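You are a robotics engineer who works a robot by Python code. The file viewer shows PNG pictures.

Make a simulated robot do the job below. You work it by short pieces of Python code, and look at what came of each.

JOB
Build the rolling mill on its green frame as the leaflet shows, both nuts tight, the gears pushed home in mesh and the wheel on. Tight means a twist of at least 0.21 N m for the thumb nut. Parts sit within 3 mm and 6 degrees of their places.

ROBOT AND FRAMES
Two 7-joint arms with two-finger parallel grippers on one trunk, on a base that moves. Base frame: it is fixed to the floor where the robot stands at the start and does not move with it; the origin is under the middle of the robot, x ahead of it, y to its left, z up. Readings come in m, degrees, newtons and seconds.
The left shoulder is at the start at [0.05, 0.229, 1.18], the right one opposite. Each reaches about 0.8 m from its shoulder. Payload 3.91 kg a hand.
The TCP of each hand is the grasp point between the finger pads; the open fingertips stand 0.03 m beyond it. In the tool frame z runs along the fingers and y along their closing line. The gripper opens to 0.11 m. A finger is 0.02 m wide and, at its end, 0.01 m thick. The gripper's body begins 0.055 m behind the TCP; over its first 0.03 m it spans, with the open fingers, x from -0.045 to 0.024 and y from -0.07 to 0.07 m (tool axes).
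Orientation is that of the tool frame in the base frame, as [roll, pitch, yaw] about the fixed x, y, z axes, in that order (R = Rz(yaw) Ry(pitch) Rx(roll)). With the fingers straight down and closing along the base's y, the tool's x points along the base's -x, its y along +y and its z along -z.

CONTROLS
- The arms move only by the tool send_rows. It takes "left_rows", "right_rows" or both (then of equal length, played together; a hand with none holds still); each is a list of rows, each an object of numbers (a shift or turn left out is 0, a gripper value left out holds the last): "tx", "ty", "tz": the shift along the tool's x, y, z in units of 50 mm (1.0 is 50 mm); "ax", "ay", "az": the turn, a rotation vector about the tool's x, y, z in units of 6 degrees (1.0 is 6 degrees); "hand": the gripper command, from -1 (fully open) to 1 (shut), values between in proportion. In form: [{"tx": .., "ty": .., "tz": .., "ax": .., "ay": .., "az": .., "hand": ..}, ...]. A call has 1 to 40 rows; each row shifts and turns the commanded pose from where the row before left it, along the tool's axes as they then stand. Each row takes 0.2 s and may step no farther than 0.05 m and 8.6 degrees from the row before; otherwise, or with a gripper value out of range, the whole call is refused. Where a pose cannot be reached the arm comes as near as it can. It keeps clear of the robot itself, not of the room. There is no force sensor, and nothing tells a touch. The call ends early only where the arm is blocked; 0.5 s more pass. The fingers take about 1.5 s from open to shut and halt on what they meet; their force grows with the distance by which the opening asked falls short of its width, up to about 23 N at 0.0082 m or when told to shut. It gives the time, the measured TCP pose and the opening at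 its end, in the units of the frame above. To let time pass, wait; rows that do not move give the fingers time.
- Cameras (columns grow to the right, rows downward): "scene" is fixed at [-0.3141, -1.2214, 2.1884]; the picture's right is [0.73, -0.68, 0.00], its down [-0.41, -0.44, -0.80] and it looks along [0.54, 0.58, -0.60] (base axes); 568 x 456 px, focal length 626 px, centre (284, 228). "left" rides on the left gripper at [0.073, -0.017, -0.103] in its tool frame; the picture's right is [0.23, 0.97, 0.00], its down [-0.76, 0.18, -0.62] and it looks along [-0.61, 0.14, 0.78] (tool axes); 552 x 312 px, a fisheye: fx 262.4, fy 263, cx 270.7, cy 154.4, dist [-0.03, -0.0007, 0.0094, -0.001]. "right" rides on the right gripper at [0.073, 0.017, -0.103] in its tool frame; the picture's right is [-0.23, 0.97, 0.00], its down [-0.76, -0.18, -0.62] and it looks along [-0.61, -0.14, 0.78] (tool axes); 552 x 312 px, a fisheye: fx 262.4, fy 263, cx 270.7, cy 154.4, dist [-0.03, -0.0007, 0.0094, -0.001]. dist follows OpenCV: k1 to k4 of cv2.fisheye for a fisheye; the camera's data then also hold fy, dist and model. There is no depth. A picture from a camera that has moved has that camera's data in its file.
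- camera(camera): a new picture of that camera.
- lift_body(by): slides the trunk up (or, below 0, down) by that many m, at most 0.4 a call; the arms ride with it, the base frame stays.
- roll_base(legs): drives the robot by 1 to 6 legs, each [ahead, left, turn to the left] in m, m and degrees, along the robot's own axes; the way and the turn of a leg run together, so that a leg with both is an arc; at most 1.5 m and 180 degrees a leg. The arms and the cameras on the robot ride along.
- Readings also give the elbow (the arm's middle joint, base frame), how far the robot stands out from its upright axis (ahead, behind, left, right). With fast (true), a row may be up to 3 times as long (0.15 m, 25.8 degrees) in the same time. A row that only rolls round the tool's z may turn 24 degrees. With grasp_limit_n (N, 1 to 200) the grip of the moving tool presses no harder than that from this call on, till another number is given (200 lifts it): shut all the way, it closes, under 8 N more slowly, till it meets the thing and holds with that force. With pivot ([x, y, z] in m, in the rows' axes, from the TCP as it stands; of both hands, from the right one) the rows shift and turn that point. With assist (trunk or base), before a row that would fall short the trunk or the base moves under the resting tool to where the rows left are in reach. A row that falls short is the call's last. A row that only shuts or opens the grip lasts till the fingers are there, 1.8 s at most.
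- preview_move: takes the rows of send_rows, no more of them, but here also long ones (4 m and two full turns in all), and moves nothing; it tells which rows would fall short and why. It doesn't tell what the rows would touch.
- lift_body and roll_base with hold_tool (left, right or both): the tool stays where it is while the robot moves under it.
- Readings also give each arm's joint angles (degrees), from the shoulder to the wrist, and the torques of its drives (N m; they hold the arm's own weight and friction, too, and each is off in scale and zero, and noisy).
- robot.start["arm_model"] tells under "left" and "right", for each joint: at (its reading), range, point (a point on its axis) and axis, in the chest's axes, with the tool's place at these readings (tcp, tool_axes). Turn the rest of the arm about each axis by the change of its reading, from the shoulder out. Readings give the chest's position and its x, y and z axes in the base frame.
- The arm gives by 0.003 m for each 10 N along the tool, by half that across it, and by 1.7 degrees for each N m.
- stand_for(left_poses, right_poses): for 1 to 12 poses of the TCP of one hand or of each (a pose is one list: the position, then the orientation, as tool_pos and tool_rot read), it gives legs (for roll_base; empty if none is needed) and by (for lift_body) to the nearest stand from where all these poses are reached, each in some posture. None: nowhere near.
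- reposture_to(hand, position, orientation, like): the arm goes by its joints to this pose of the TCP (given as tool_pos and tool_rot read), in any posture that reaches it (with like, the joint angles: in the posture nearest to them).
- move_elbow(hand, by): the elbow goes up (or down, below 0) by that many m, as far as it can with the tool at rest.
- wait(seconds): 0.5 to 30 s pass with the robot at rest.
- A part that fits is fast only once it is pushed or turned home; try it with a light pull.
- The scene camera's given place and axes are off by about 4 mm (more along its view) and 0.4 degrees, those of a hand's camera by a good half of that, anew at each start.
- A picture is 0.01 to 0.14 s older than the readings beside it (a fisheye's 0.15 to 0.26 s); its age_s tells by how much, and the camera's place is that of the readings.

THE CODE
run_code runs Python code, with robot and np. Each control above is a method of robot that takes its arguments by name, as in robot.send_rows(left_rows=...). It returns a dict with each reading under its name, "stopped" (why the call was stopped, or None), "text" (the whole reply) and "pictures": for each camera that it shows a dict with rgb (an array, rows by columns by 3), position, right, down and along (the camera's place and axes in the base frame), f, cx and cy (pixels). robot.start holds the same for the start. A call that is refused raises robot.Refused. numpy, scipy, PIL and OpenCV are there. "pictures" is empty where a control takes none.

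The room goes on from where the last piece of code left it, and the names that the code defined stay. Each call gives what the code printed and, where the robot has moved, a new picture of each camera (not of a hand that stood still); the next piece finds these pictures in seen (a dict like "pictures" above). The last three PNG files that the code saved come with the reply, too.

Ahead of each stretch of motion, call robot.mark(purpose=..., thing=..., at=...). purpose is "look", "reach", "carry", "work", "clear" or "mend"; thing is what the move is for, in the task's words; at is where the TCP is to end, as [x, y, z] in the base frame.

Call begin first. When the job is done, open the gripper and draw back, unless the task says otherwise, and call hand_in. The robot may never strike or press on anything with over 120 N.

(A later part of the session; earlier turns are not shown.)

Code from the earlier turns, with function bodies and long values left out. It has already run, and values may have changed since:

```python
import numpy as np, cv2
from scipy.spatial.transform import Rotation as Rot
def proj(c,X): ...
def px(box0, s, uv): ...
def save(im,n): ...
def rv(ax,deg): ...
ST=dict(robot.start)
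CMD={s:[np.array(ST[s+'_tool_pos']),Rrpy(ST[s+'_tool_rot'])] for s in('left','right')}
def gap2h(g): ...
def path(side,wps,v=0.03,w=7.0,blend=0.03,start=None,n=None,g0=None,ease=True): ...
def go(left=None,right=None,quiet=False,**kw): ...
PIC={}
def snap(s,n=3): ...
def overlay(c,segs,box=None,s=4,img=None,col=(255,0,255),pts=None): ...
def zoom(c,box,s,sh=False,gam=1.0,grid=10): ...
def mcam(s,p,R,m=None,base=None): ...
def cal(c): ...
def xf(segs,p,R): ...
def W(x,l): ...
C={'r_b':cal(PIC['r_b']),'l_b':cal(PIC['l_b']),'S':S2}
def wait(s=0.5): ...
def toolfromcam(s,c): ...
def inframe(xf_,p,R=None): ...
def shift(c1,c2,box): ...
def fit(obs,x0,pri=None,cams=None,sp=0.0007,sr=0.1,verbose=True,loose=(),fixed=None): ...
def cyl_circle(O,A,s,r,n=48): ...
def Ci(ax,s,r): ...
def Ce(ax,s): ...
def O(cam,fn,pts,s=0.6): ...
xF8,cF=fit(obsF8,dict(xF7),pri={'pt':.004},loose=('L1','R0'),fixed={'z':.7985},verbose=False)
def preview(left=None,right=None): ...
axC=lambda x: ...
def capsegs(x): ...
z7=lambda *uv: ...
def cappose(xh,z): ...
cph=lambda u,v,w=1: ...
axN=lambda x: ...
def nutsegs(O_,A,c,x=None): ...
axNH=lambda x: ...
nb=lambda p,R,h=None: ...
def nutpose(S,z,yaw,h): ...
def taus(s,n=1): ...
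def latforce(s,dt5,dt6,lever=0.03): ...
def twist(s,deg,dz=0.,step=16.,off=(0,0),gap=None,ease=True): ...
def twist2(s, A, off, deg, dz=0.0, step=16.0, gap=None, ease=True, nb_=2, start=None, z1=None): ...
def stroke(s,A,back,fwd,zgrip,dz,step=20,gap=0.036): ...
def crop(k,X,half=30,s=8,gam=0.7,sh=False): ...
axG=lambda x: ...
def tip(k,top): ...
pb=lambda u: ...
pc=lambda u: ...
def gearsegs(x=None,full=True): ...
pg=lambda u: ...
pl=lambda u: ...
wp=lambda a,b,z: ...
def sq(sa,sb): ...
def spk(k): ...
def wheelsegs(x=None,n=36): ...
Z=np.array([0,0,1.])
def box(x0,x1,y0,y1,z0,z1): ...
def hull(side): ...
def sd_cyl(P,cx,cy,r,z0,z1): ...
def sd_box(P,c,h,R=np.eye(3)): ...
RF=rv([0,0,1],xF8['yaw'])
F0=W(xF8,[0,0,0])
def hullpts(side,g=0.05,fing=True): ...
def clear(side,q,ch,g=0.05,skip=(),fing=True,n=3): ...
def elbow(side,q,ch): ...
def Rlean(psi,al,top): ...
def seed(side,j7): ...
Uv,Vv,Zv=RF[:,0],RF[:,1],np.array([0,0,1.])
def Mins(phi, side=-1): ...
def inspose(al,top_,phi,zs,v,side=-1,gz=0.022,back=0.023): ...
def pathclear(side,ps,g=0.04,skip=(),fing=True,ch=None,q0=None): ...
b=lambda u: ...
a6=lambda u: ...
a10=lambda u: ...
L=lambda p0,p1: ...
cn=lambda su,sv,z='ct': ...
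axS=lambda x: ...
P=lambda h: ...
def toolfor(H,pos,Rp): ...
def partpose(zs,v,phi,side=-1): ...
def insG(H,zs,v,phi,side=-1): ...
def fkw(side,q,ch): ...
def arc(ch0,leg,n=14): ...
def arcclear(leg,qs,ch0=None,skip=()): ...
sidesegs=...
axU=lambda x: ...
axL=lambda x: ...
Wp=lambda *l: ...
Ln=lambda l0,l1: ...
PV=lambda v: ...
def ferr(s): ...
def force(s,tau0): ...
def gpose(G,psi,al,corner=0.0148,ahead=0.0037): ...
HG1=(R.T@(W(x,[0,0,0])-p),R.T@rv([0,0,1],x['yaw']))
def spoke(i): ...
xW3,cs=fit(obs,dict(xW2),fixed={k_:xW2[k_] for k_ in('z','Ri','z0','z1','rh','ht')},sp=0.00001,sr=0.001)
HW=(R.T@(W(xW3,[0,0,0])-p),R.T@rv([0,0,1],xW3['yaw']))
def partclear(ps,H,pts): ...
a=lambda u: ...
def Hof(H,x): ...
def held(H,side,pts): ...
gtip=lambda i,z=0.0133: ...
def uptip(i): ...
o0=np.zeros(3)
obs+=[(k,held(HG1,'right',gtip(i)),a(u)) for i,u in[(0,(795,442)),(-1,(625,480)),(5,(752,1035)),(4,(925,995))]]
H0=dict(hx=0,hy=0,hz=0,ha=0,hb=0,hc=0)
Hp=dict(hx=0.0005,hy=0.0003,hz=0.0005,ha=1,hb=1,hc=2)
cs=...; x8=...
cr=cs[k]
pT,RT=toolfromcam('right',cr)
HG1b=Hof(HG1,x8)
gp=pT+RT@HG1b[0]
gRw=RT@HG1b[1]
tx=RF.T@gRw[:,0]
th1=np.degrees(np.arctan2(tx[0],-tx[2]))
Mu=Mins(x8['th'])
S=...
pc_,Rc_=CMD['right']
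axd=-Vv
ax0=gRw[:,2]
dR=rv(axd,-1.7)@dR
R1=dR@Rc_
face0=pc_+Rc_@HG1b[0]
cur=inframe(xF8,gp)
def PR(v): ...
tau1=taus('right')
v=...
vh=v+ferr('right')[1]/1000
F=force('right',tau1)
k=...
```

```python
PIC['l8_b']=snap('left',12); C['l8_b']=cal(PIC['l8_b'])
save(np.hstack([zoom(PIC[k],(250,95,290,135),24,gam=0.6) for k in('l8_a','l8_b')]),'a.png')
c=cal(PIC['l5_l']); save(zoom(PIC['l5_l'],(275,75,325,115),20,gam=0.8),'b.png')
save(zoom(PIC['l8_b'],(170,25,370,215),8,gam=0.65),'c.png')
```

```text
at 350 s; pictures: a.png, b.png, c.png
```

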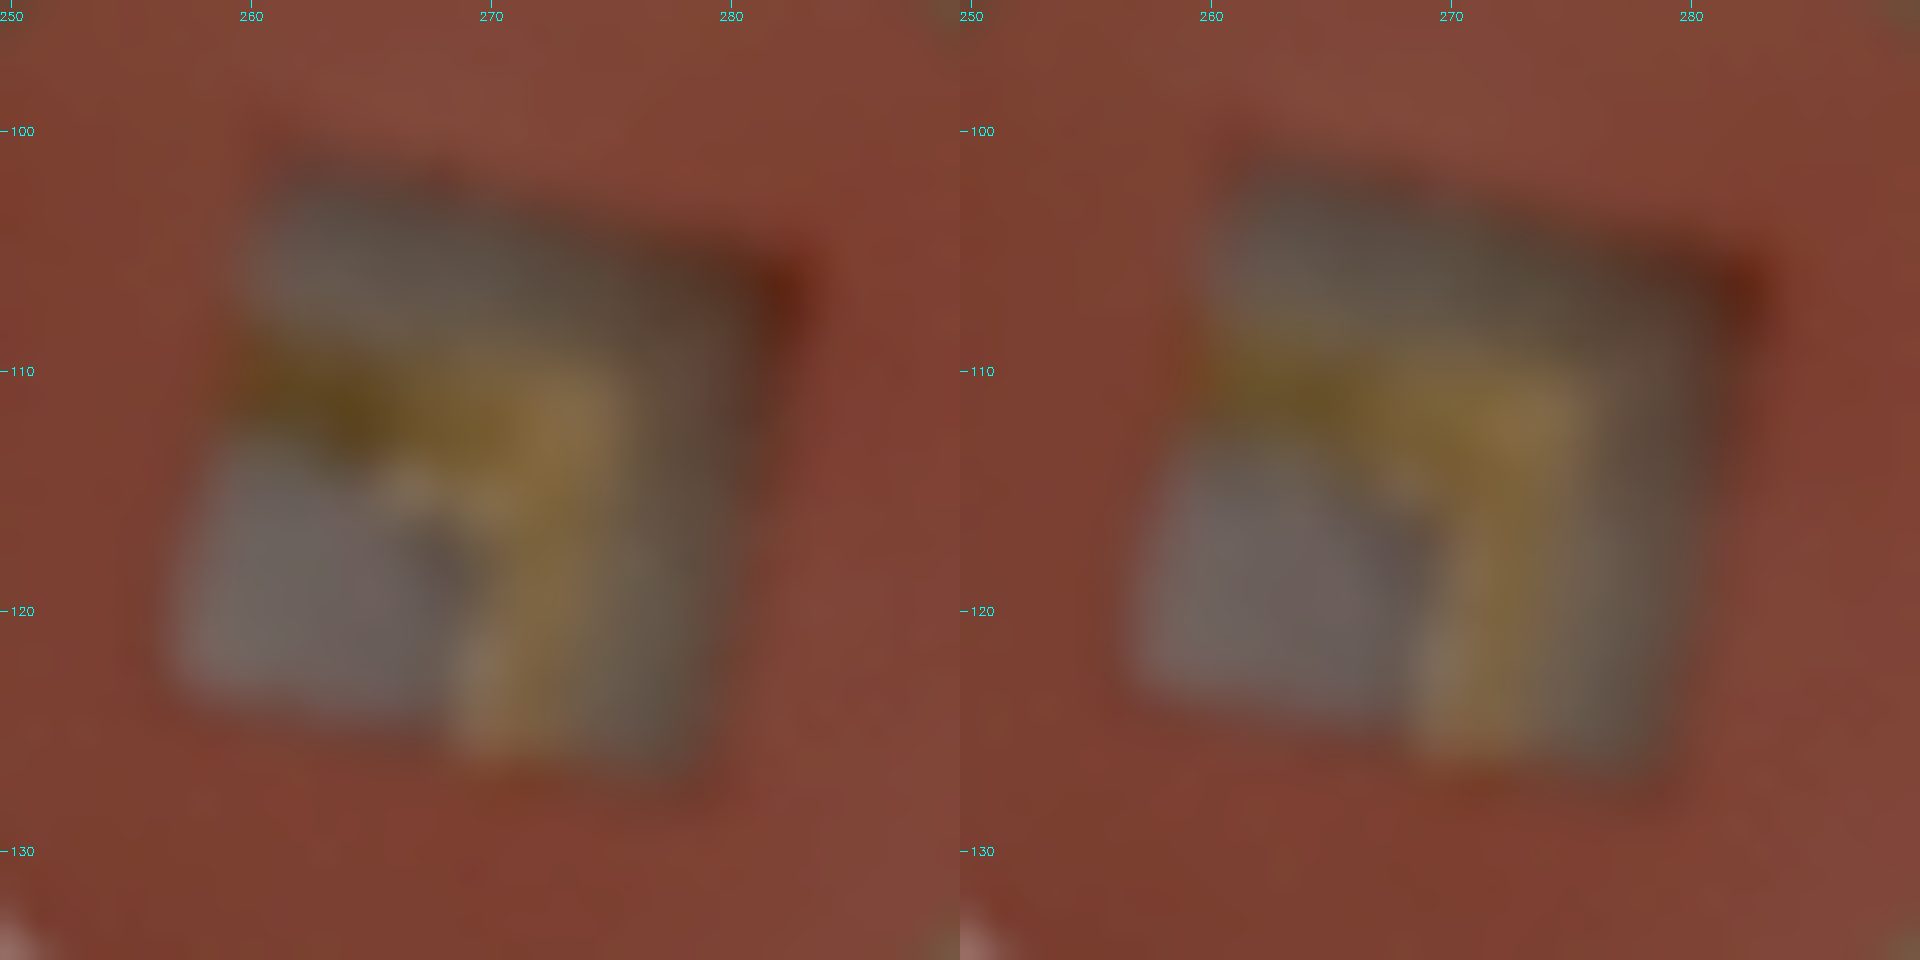

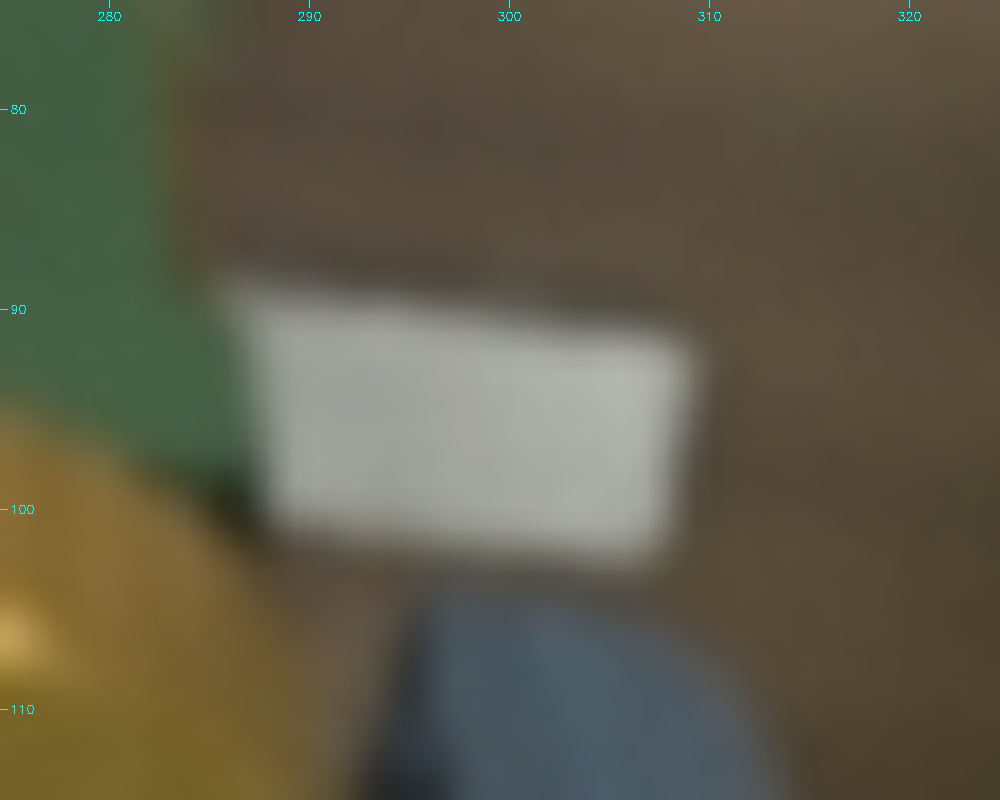

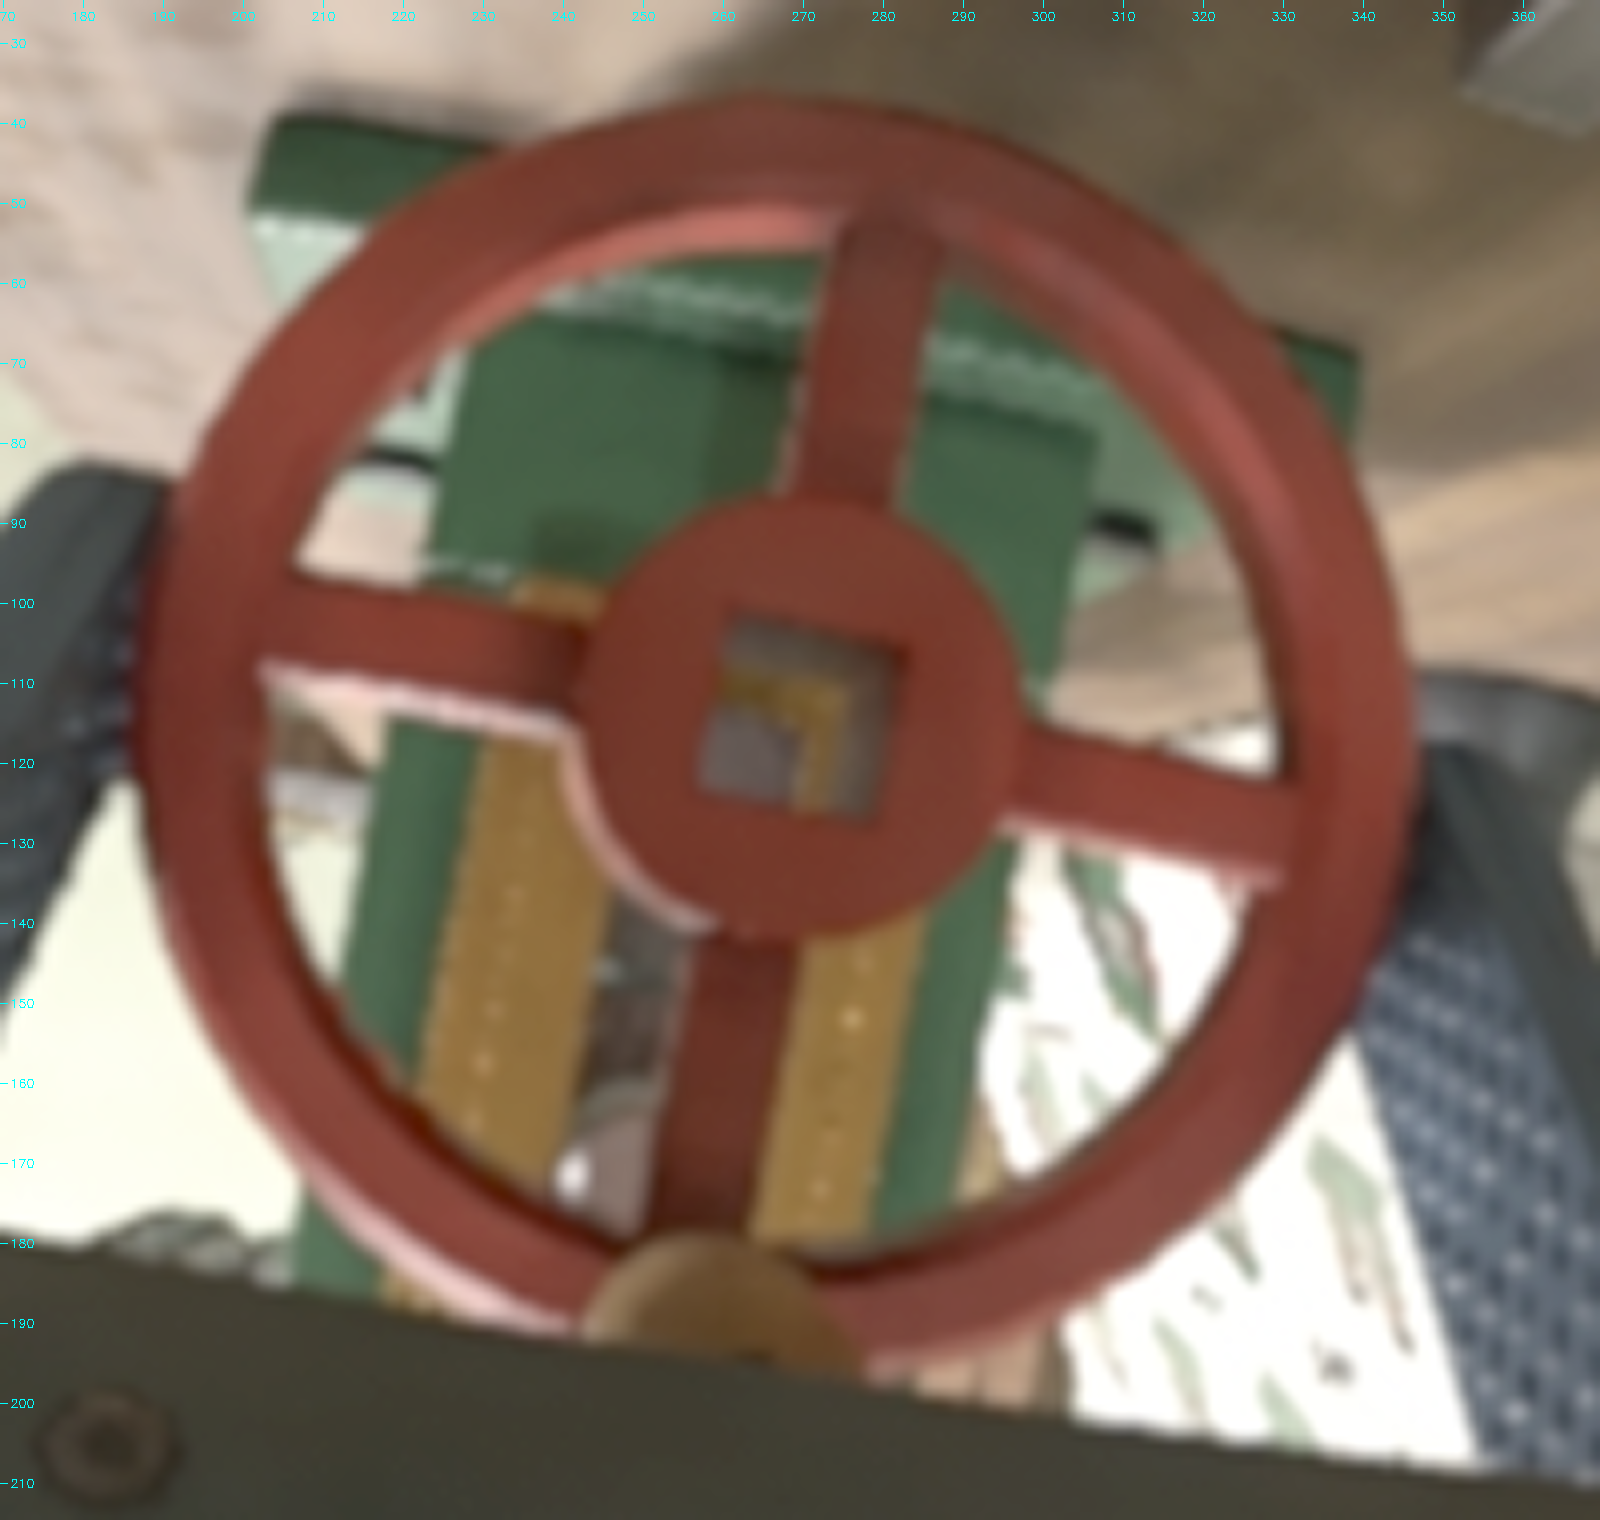

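```python
ks=['l4_a','l5_d','l5_i','l5_g','l5_l','l3_l']; Xe=F0+Vv*0.085+[0,0,0.0612]
def sqsegs(th=0,s=0.0054,v0=0.0685,v1=0.095,u=0,z=0.0612):
    M=Mins(th,1); return xf(box(-s,s,-s,s,v0,v1),F0+Uv*u+[0,0,z],M)
top_=[];bot=[]
for k in ks[:5]:
    c=C[k]=cal(PIC[k]); u,v=proj(c,Xe[None])[0].round().astype(int); bx=(u-22,max(v-22,0),u+22,max(v-22,0)+44); print(k,bx,np.round(inframe(xF8,np.array(c['position'])),3))
    top_.append(zoom(c,bx,9,gam=0.6,grid=0)); bot.append(overlay(c,sqsegs(),bx,9,img=(255*(c['rgb']/255.)**0.6).astype(np.uint8)))
save(np.vstack([np.hstack(top_),np.hstack(bot)]),'a.png')
```

```text
l4_a (np.int64(130), np.int64(64), np.int64(174), np.int64(108)) [-0.126  0.232  0.327]
l5_d (np.int64(221), np.int64(49), np.int64(265), np.int64(93)) [-0.016  0.073  0.335]
l5_i (np.int64(273), np.int64(4), np.int64(317), np.int64(48)) [-0.017  0.127  0.285]
l5_g (np.int64(246), 0, np.int64(290), 44) [0.021 0.108 0.289]
l5_l (np.int64(279), np.int64(71), np.int64(323), np.int64(115)) [-0.101  0.049  0.282]
at 350 s; pictures: a.png
```

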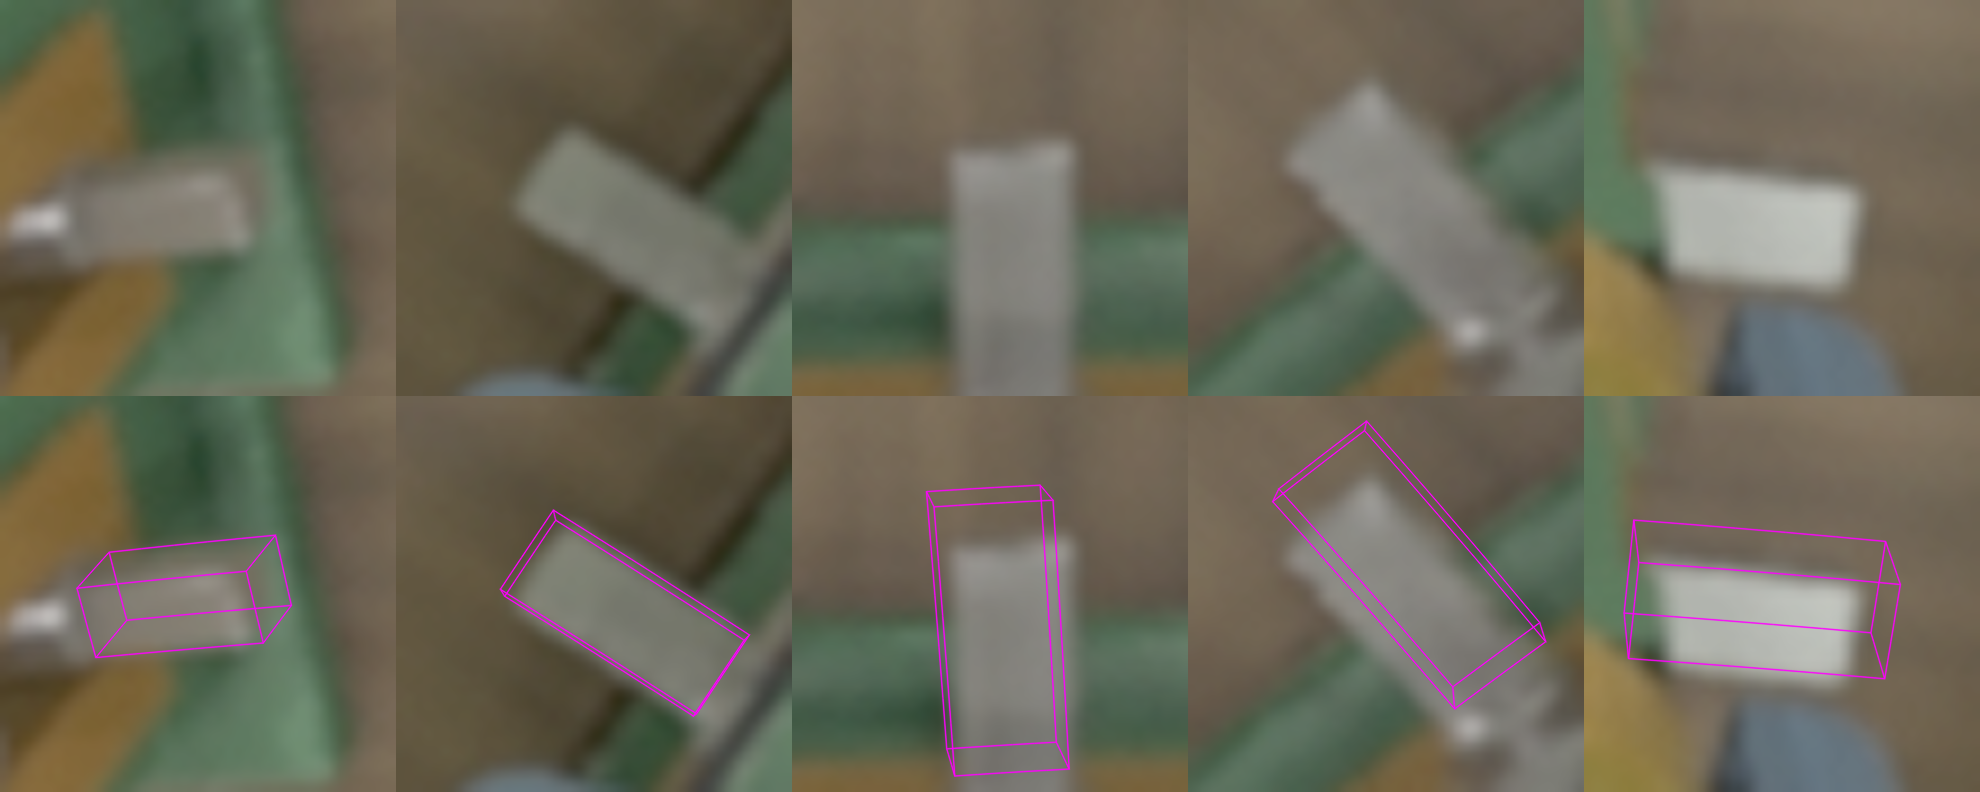

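```python
k='l8_b'; a=lambda u:px((170,25),8,u); a24=lambda u:px((250,95),24,(u[0]-960,u[1])); s_=xW3['s']; hh=xW3['hh']
obs=[(k,Wp(-0.0586,0.0728,0.),a((275,115)),0.9),(k,Wp(-0.0586,0.0728,0.013),a((247,215)),0.9),(k,Wp(0.0586,0.0728,0.),a((1362,357)),0.9),(k,Wp(0.0338,0.0621,0.0135),a((1098,435)))]
obs+=O(k,Ln((-0.0338,0.0621,0.),(-0.0338,0.0621,0.14)),[a(u) for u in[(465,360),(420,570),(385,720),(340,970),(295,1250)]],0.8)+O(k,Ln((0.0338,0.0621,0.),(0.0338,0.0621,0.14)),[a(u) for u in[(1075,560),(1050,700),(1015,850),(950,1200)]],0.8)
def sqe(e): return lambda x:np.array([W(x,[x['u1'],0.092,x['z1']])+Mins(x['ph'],1)@np.array(p_) for p_ in ([[0.0055,t,0] for t in(-.008,0,.008)] if e==0 else [[t,e*0.0055,0] for t in(-.008,0,.008)])])
sgn=1 if Mins(0,1)[:,1]@Uv>0 else -1
obs+=O(k,sqe(0),[a24(u) for u in[(1215,425),(1400,495)]],0.4)+O(k,sqe(sgn),[a24(u) for u in[(1448,560),(1412,720)]],0.4)
obs+=[(k,held(HW,'left',[i*s_,j*s_,hh]),a24(u),0.4) for (i,j),u in[((1,1),(1655,795)),((1,-1),(1118,685)),((-1,-1),(1240,150)),((-1,1),(1770,255))]]
obs+=[(k,held(HW,'left',[-s_,s_,0]),a24((1585,372)),0.6)]
obs+=O(k,held(HW,'left',cyl_circle(o0,Z,0.019,0.0459)),[a(u) for u in[(780,92),(1420,740),(135,730),(330,262),(1250,300),(1270,1150),(300,1175)]],0.7)
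x9,cs=fit(obs,dict(xF8,u1=0.0003,z1=0.0614,ph=2.5,**H0),fixed=xF8,pri=dict(Hp,ha=0.7,hb=2,hc=0.5,u1=0.0006,z1=0.0008,ph=1.5),sp=0.0012,sr=0.15)
cw=cs[k]; pT,RT=toolfromcam('left',cw); HWb=Hof(HW,x9); wp0=pT+RT@HWb[0]; wRw=RT@HWb[1]
tx=-RF.T@wRw[:,0]; phw=np.degrees(np.arctan2(tx[0],-tx[2]))
print('hub face in frame',inframe(xF8,wp0),'axis',RF.T@wRw[:,2],'phi',phw); print('tool',pT,CMD['left'][0])
S=xf(box(-s_,s_,-s_,s_,0,hh),wp0,wRw)+sqsegs(x9['ph'],0.0055,0.0915,0.092,x9['u1'],x9['z1'])
save(overlay(cw,S,(245,92,295,138),20,img=(255*(cw['rgb']/255.)**0.6).astype(np.uint8)),'a.png')
```

```text
u1 -0.0000±0.0003, z1 0.0606±0.0004, ph 3.0471±1.4007, hx 0.0002±0.0002, hy 0.0002±0.0002, hz 0.0005±0.0004, ha 0.4526±0.4130, hb 1.4901±0.5480, hc -0.1251±0.4167
res rms 0.74 big [('l8_b', (186.4375, 115.8125), np.float64(-2.5))]
   [('l8_b', [0.1, 2.4, -1.1], [0.09, 0.04, 0.02])]
hub face in frame [-0.00042809  0.11739145  0.06006111] axis [-0.00610932  0.99970046  0.02369936] phi 0.16630585560288158
tool [0.58586024 0.46829653 0.87497348] [0.58646936 0.46559686 0.87671115]
at 350 s; pictures: a.png
```

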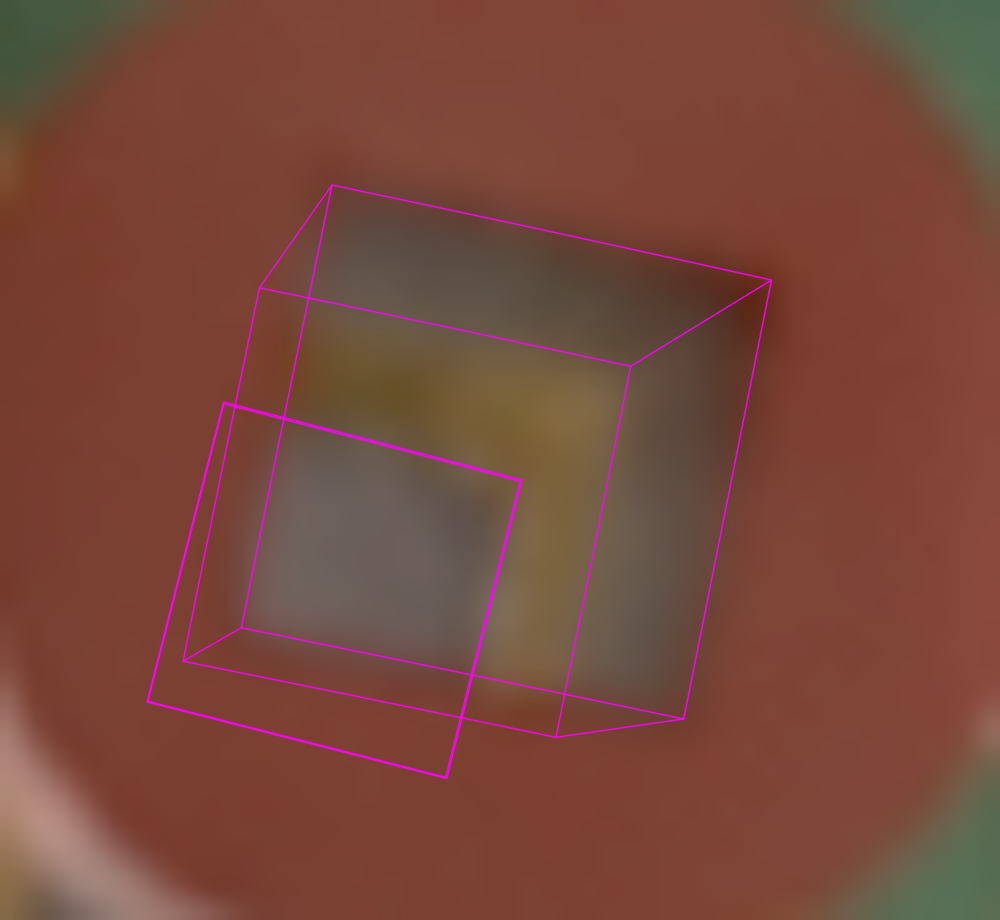

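```python
pc_,Rc_=CMD['left']; dR=Rot.from_rotvec(0.9*np.cross(wRw[:,2],Vv)).as_matrix()
dR=Mins(2.7,1)@Mins(phw,1).T@dR; R2=dR@Rc_; faceW=pc_+Rc_@HWb[0]; curW=inframe(xF8,wp0)
def PW(v): return faceW+RF@(np.array([0.0001,v,0.0608])-curW)-R2@HWb[0]
pn=PR(vh); pr=[(pn,R1,1.0),(pn,R1,gap2h(0.036))]
Rr=rv([0,0,1],-38)@rv(Uv,-10)@R1; pe=np.array([0.545,0.135,0.965])
pr2=path('right',[(pn-Vv*0.032+[0,0,0.008],R1,0.036),(pe,Rr,0.05)],v=0.022,w=6,blend=0.015,start=(pn,R1),g0=gap2h(0.036))
pathclear('right',pr2,0.036,fing=False)
cm=mcam('right',pe,Rr,base=PIC['r8_d']); print(proj(cm,np.array([W(xF8,[0,-0.08,0.06]),W(xF8,[0,-0.08,0.10]),W(xF8,[0.026,-0.052,0.15])])))
pl_=path('left',[(PW(0.097),R2)],n=6)
r=preview(left=[(pc_,Rc_,1.0)]*2+pl_,right=pr+pr2)
if 'every row' in r['text']:
    robot.mark(purpose='clear',thing='second gear',at=pe.round(3).tolist())
    go(right=pr+pr2[:4],quiet=True)
    robot.mark(purpose='carry',thing='wheel',at=PW(0.069).round(3).tolist())
    go(left=pl_,right=pr2[4:]); wait()
    PIC['l8_c']=snap('left',10); PIC['r8_e']=snap('right',6)
    wface=W(xF8,[0.0001,0.097,0.0608]); Rpart=dR@wRw; RT2=Rpart@HWb[1].T; pT2=wface-RT2@HWb[0]; c2=mcam('left',pT2,RT2,base=PIC['l8_c'])
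    S=xf(box(-s_,s_,-s_,s_,0,hh),wface,Rpart)+sqsegs(x9['ph'],0.0055,0.0915,0.092,x9['u1'],x9['z1'])
    save(np.hstack([overlay(c2,S,(245,92,295,138),19,img=(255*(c2['rgb']/255.)**0.6).astype(np.uint8)),zoom(c2,(245,92,295,138),19,gam=0.6)]),'a.png')
    save(overlay(c2,sidesegs(c2,1)[8:],(170,15,370,215),7,img=(255*(c2['rgb']/255.)**0.65).astype(np.uint8)),'b.png')
    save(zoom(PIC['r8_e'],(150,0,420,215),6,gam=0.6),'c.png')
```

```text
right 11 rows; end q [   4.   12.  -24.  144. -147.  100.  172.] err 0.0043 margin 0 [((0.033, 0), 'tray'), ((0.036, 1), 'star'), ((0.045, 0), 'upgear'), ((0.06, 0), 'table'), ((0.067, 0), 'burner')]
[[281.94750975  61.2840155 ]
 [290.06487817  95.93081098]
 [299.93049801 152.09556822]]
right hand would fall short: row 13 (row 13: joint 4, 7 at its end (1 is at the shoulder); short by 0.005 m and 2.0 degrees; the last pose is in reach with the trunk moved by 0.05 m; with assist the robot looks for a place from which the rows are in reach)
at 350 s; pictures: scene
```

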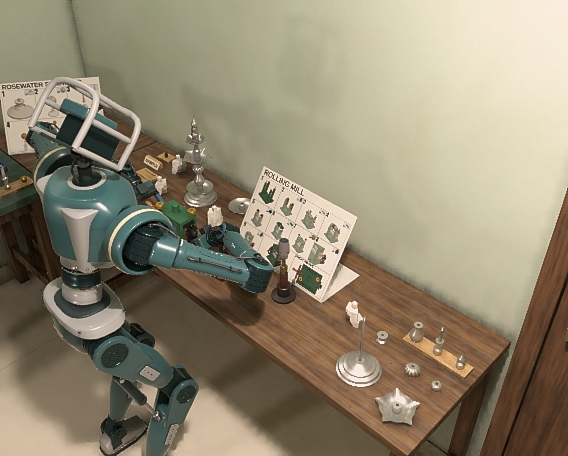

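```python
Rr=rv([0,0,1],-17)@rv(Uv,-14)@R1; pe=np.array([0.572,0.125,0.985])
pr2=path('right',[(pn-Vv*0.032+[0,0,0.008],R1,0.036),(pe,Rr,0.05)],v=0.022,w=6,blend=0.015,start=(pn,R1),g0=gap2h(0.036))
pathclear('right',pr2,0.036,fing=False)
cm=mcam('right',pe,Rr,base=PIC['r8_d']); print(proj(cm,np.array([W(xF8,[0,-0.08,0.06]),W(xF8,[0,-0.08,0.10]),W(xF8,[0.026,-0.052,0.15])])))
r=preview(left=[(pc_,Rc_,1.0)]*2+pl_,right=pr+pr2)
if 'every row' in r['text']:
    robot.mark(purpose='clear',thing='second gear',at=pe.round(3).tolist())
    go(right=pr+pr2[:4],quiet=True)
    robot.mark(purpose='carry',thing='wheel',at=PW(0.069).round(3).tolist())
    go(left=pl_,right=pr2[4:]); wait()
    PIC['l8_c']=snap('left',10); PIC['r8_e']=snap('right',6)
    wface=W(xF8,[0.0001,0.097,0.0608]); Rpart=dR@wRw; RT2=Rpart@HWb[1].T; pT2=wface-RT2@HWb[0]; c2=mcam('left',pT2,RT2,base=PIC['l8_c'])
    S=xf(box(-s_,s_,-s_,s_,0,hh),wface,Rpart)+sqsegs(x9['ph'],0.0055,0.0915,0.092,x9['u1'],x9['z1'])
    save(np.hstack([overlay(c2,S,(245,92,295,138),19,img=(255*(c2['rgb']/255.)**0.6).astype(np.uint8)),zoom(c2,(245,92,295,138),19,gam=0.6)]),'a.png')
    save(overlay(c2,sidesegs(c2,1)[8:],(170,15,370,215),7,img=(255*(c2['rgb']/255.)**0.65).astype(np.uint8)),'b.png')
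    save(zoom(PIC['r8_e'],(150,0,420,215),6,gam=0.6),'c.png')
```

```text
right 9 rows; end q [  32.   37.  -37.  133. -112.   86.  172.] err 0.0 margin 0 [((0.033, 0), 'tray'), ((0.036, 1), 'star'), ((0.045, 0), 'upgear'), ((0.06, 0), 'table'), ((0.067, 0), 'burner')]
[[269.09994446  58.57334555]
 [275.71979319  90.14977713]
 [274.11591623 148.34121731]]
every row is in reach
left t 354.0 pos [0.5877 0.4434 0.8768] err mm [-0.  -2.2  0.1] rot err [-0.12 -0.04 -0.15] gap 0.0896 
   q [79.3, 78.9, -116.3, 106.8, -30.5, 42.3, 72.0] tau [12.2, 3.18, 8.71, 2.5, 1.31, 0.64, 0.08]
right t 354.0 pos [0.5721 0.1256 0.9863] err mm [0.1 0.6 1.3] rot err [-0.02 -0.01 -0.32] gap 0.0498 
   q [32.6, 36.9, -36.8, 133.6, -111.0, 85.9, 172.7] tau [8.8, 3.11, 4.26, 3.41, -0.05, -0.89, -0.01]
   chest [0.2305, 0.1915, 1.181] base [0.2316, 0.1914, -0.5]
at 355 s; pictures: scene, right, left, a.png, b.png, c.png
```

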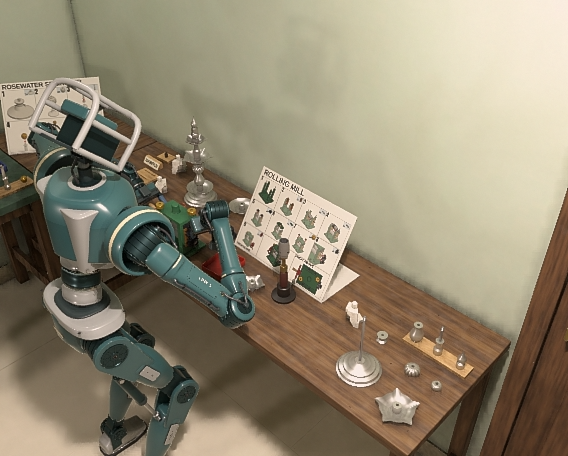

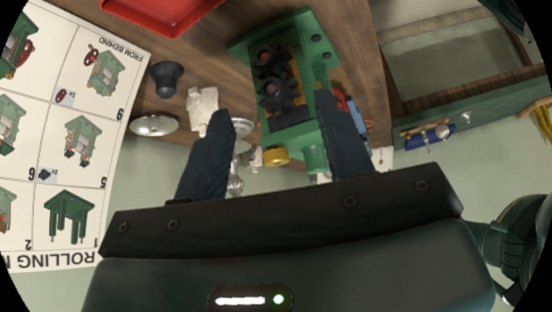

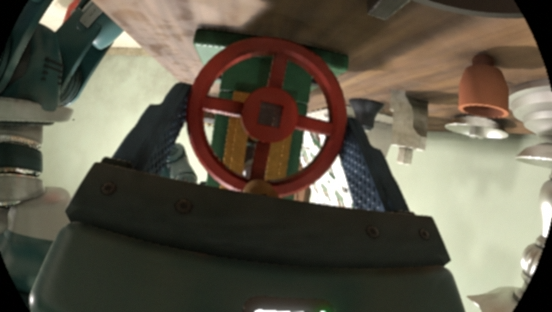

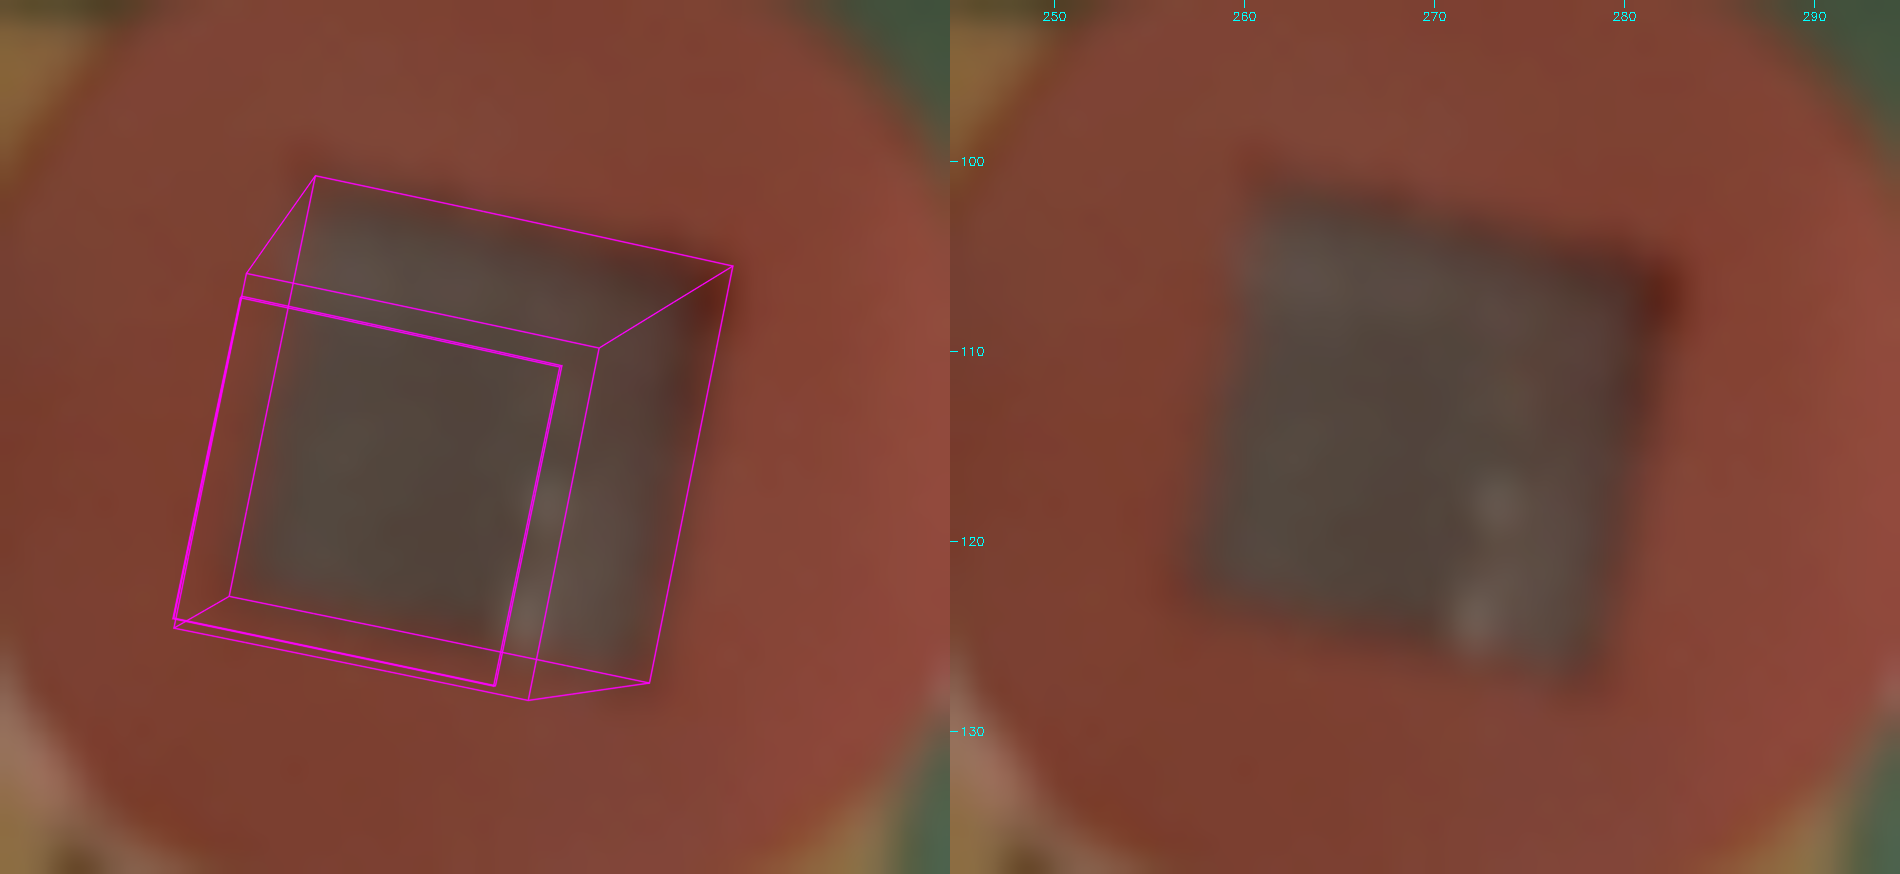

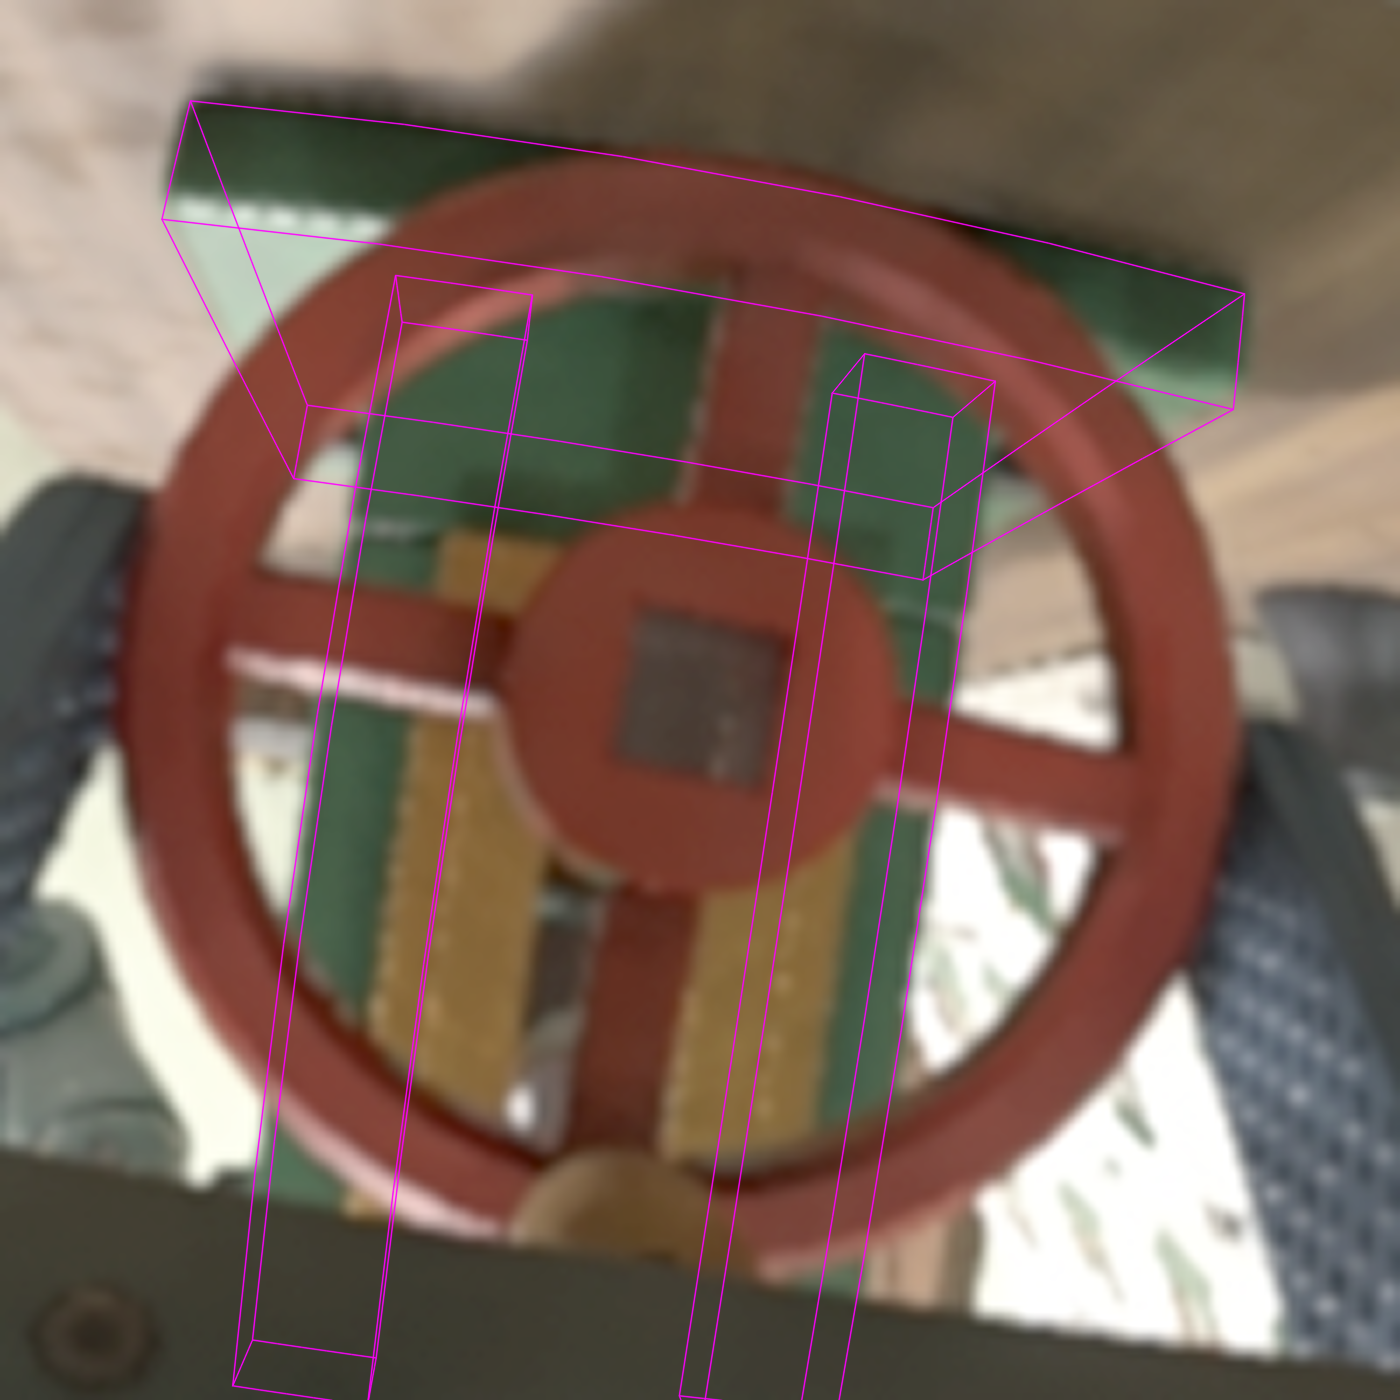

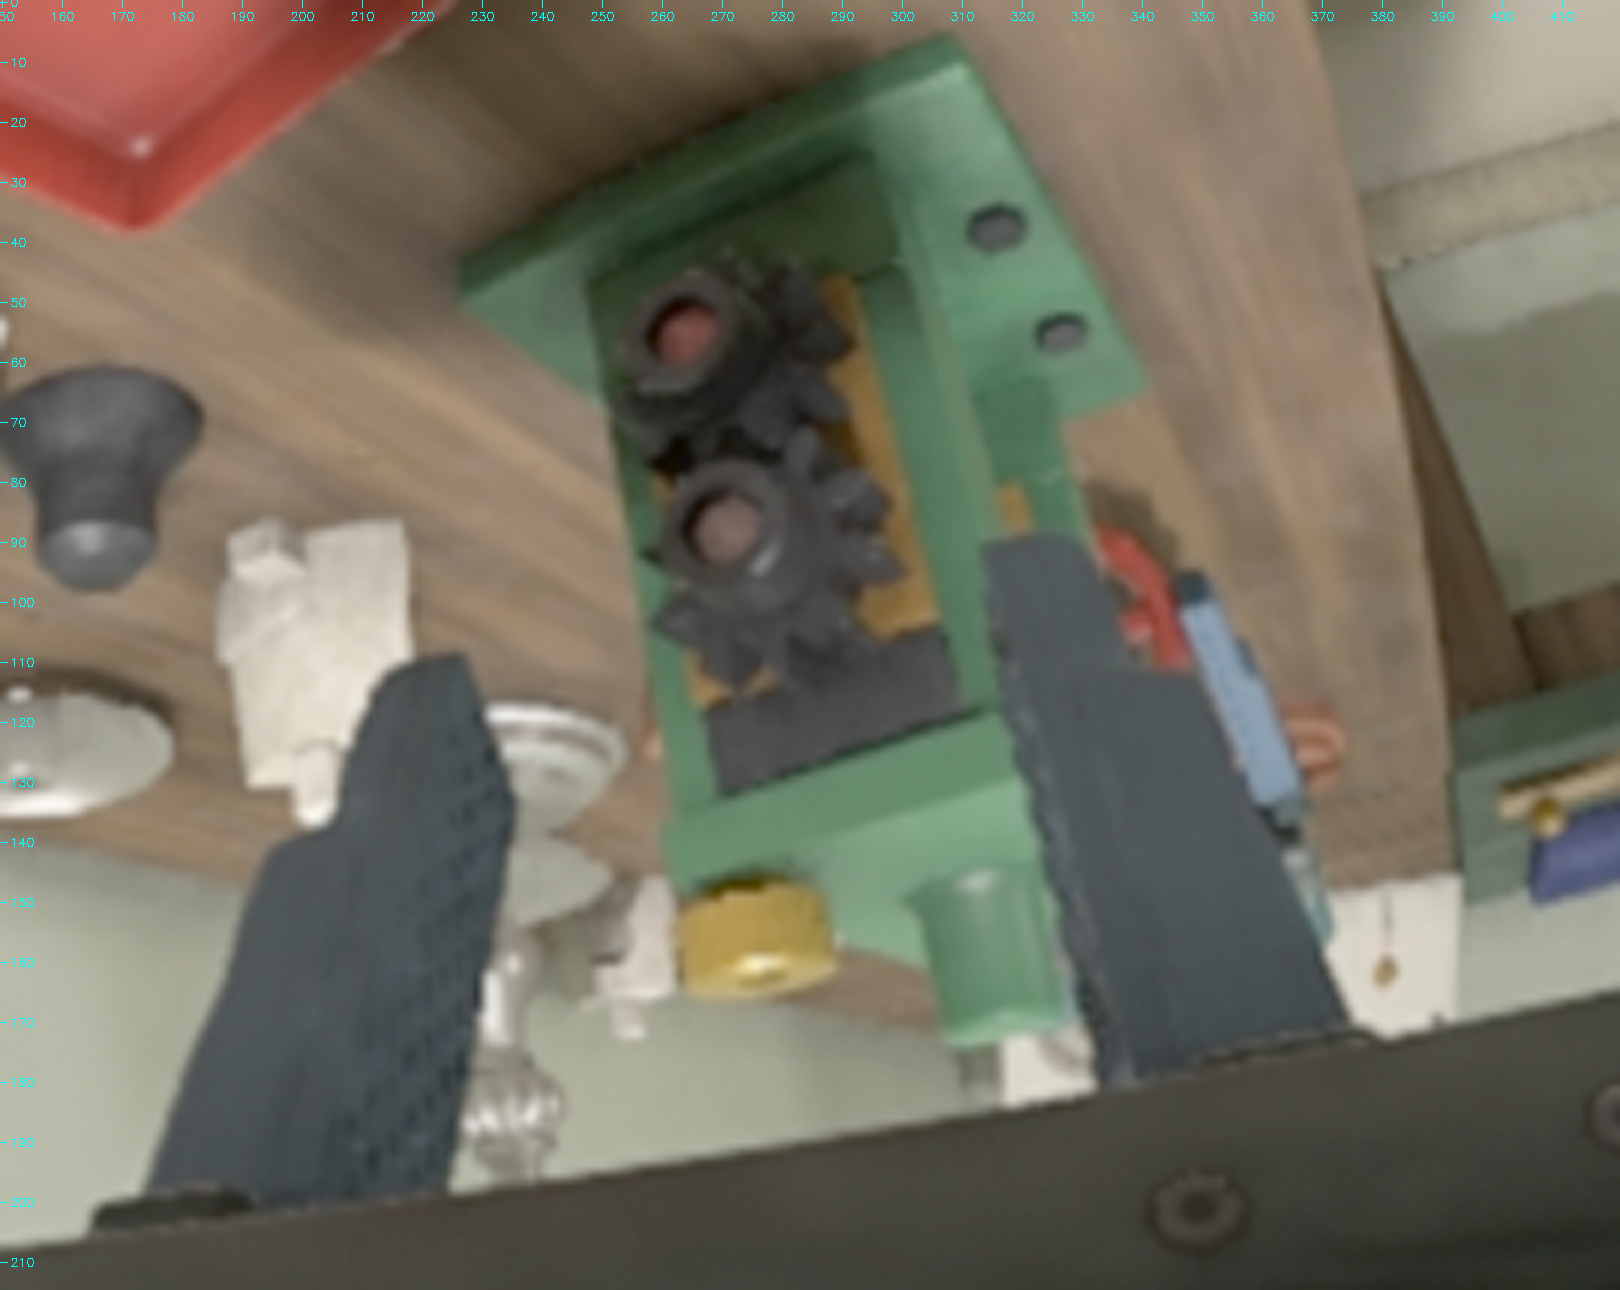

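```python
robot.mark(purpose='work',thing='push the wheel home on the square end',at=PW(0.068).round(3).tolist())
tau2=taus('left'); e0=ferr('left'); print(e0)
for v in(0.087,0.079,0.072):
    go(left=path('left',[(PW(v),R2)],v=0.0028,ease=False),quiet=True); F=force('left',tau2); print(v,ferr('left'),F,ST['left_finger_gap'])
    if F[1]<-4.5: break
PIC['l8_d']=snap('left',6)
save(zoom(PIC['l8_d'],(170,15,370,215),7,gam=0.65),'a.png')
```

```text
[-0.  -2.1  0.1]
0.087 [-1.8 -1.2  0.6] [ 0.7 -1.7  0.2] 0.0896
0.079 [-0.5 -0.2  0.2] [ 0.1 -1.7  0.3] 0.0896
0.072 [-1.1 -2.1  0. ] [ 0.6 -2.   0.3] 0.0896
at 358 s; pictures: scene, left, a.png
```

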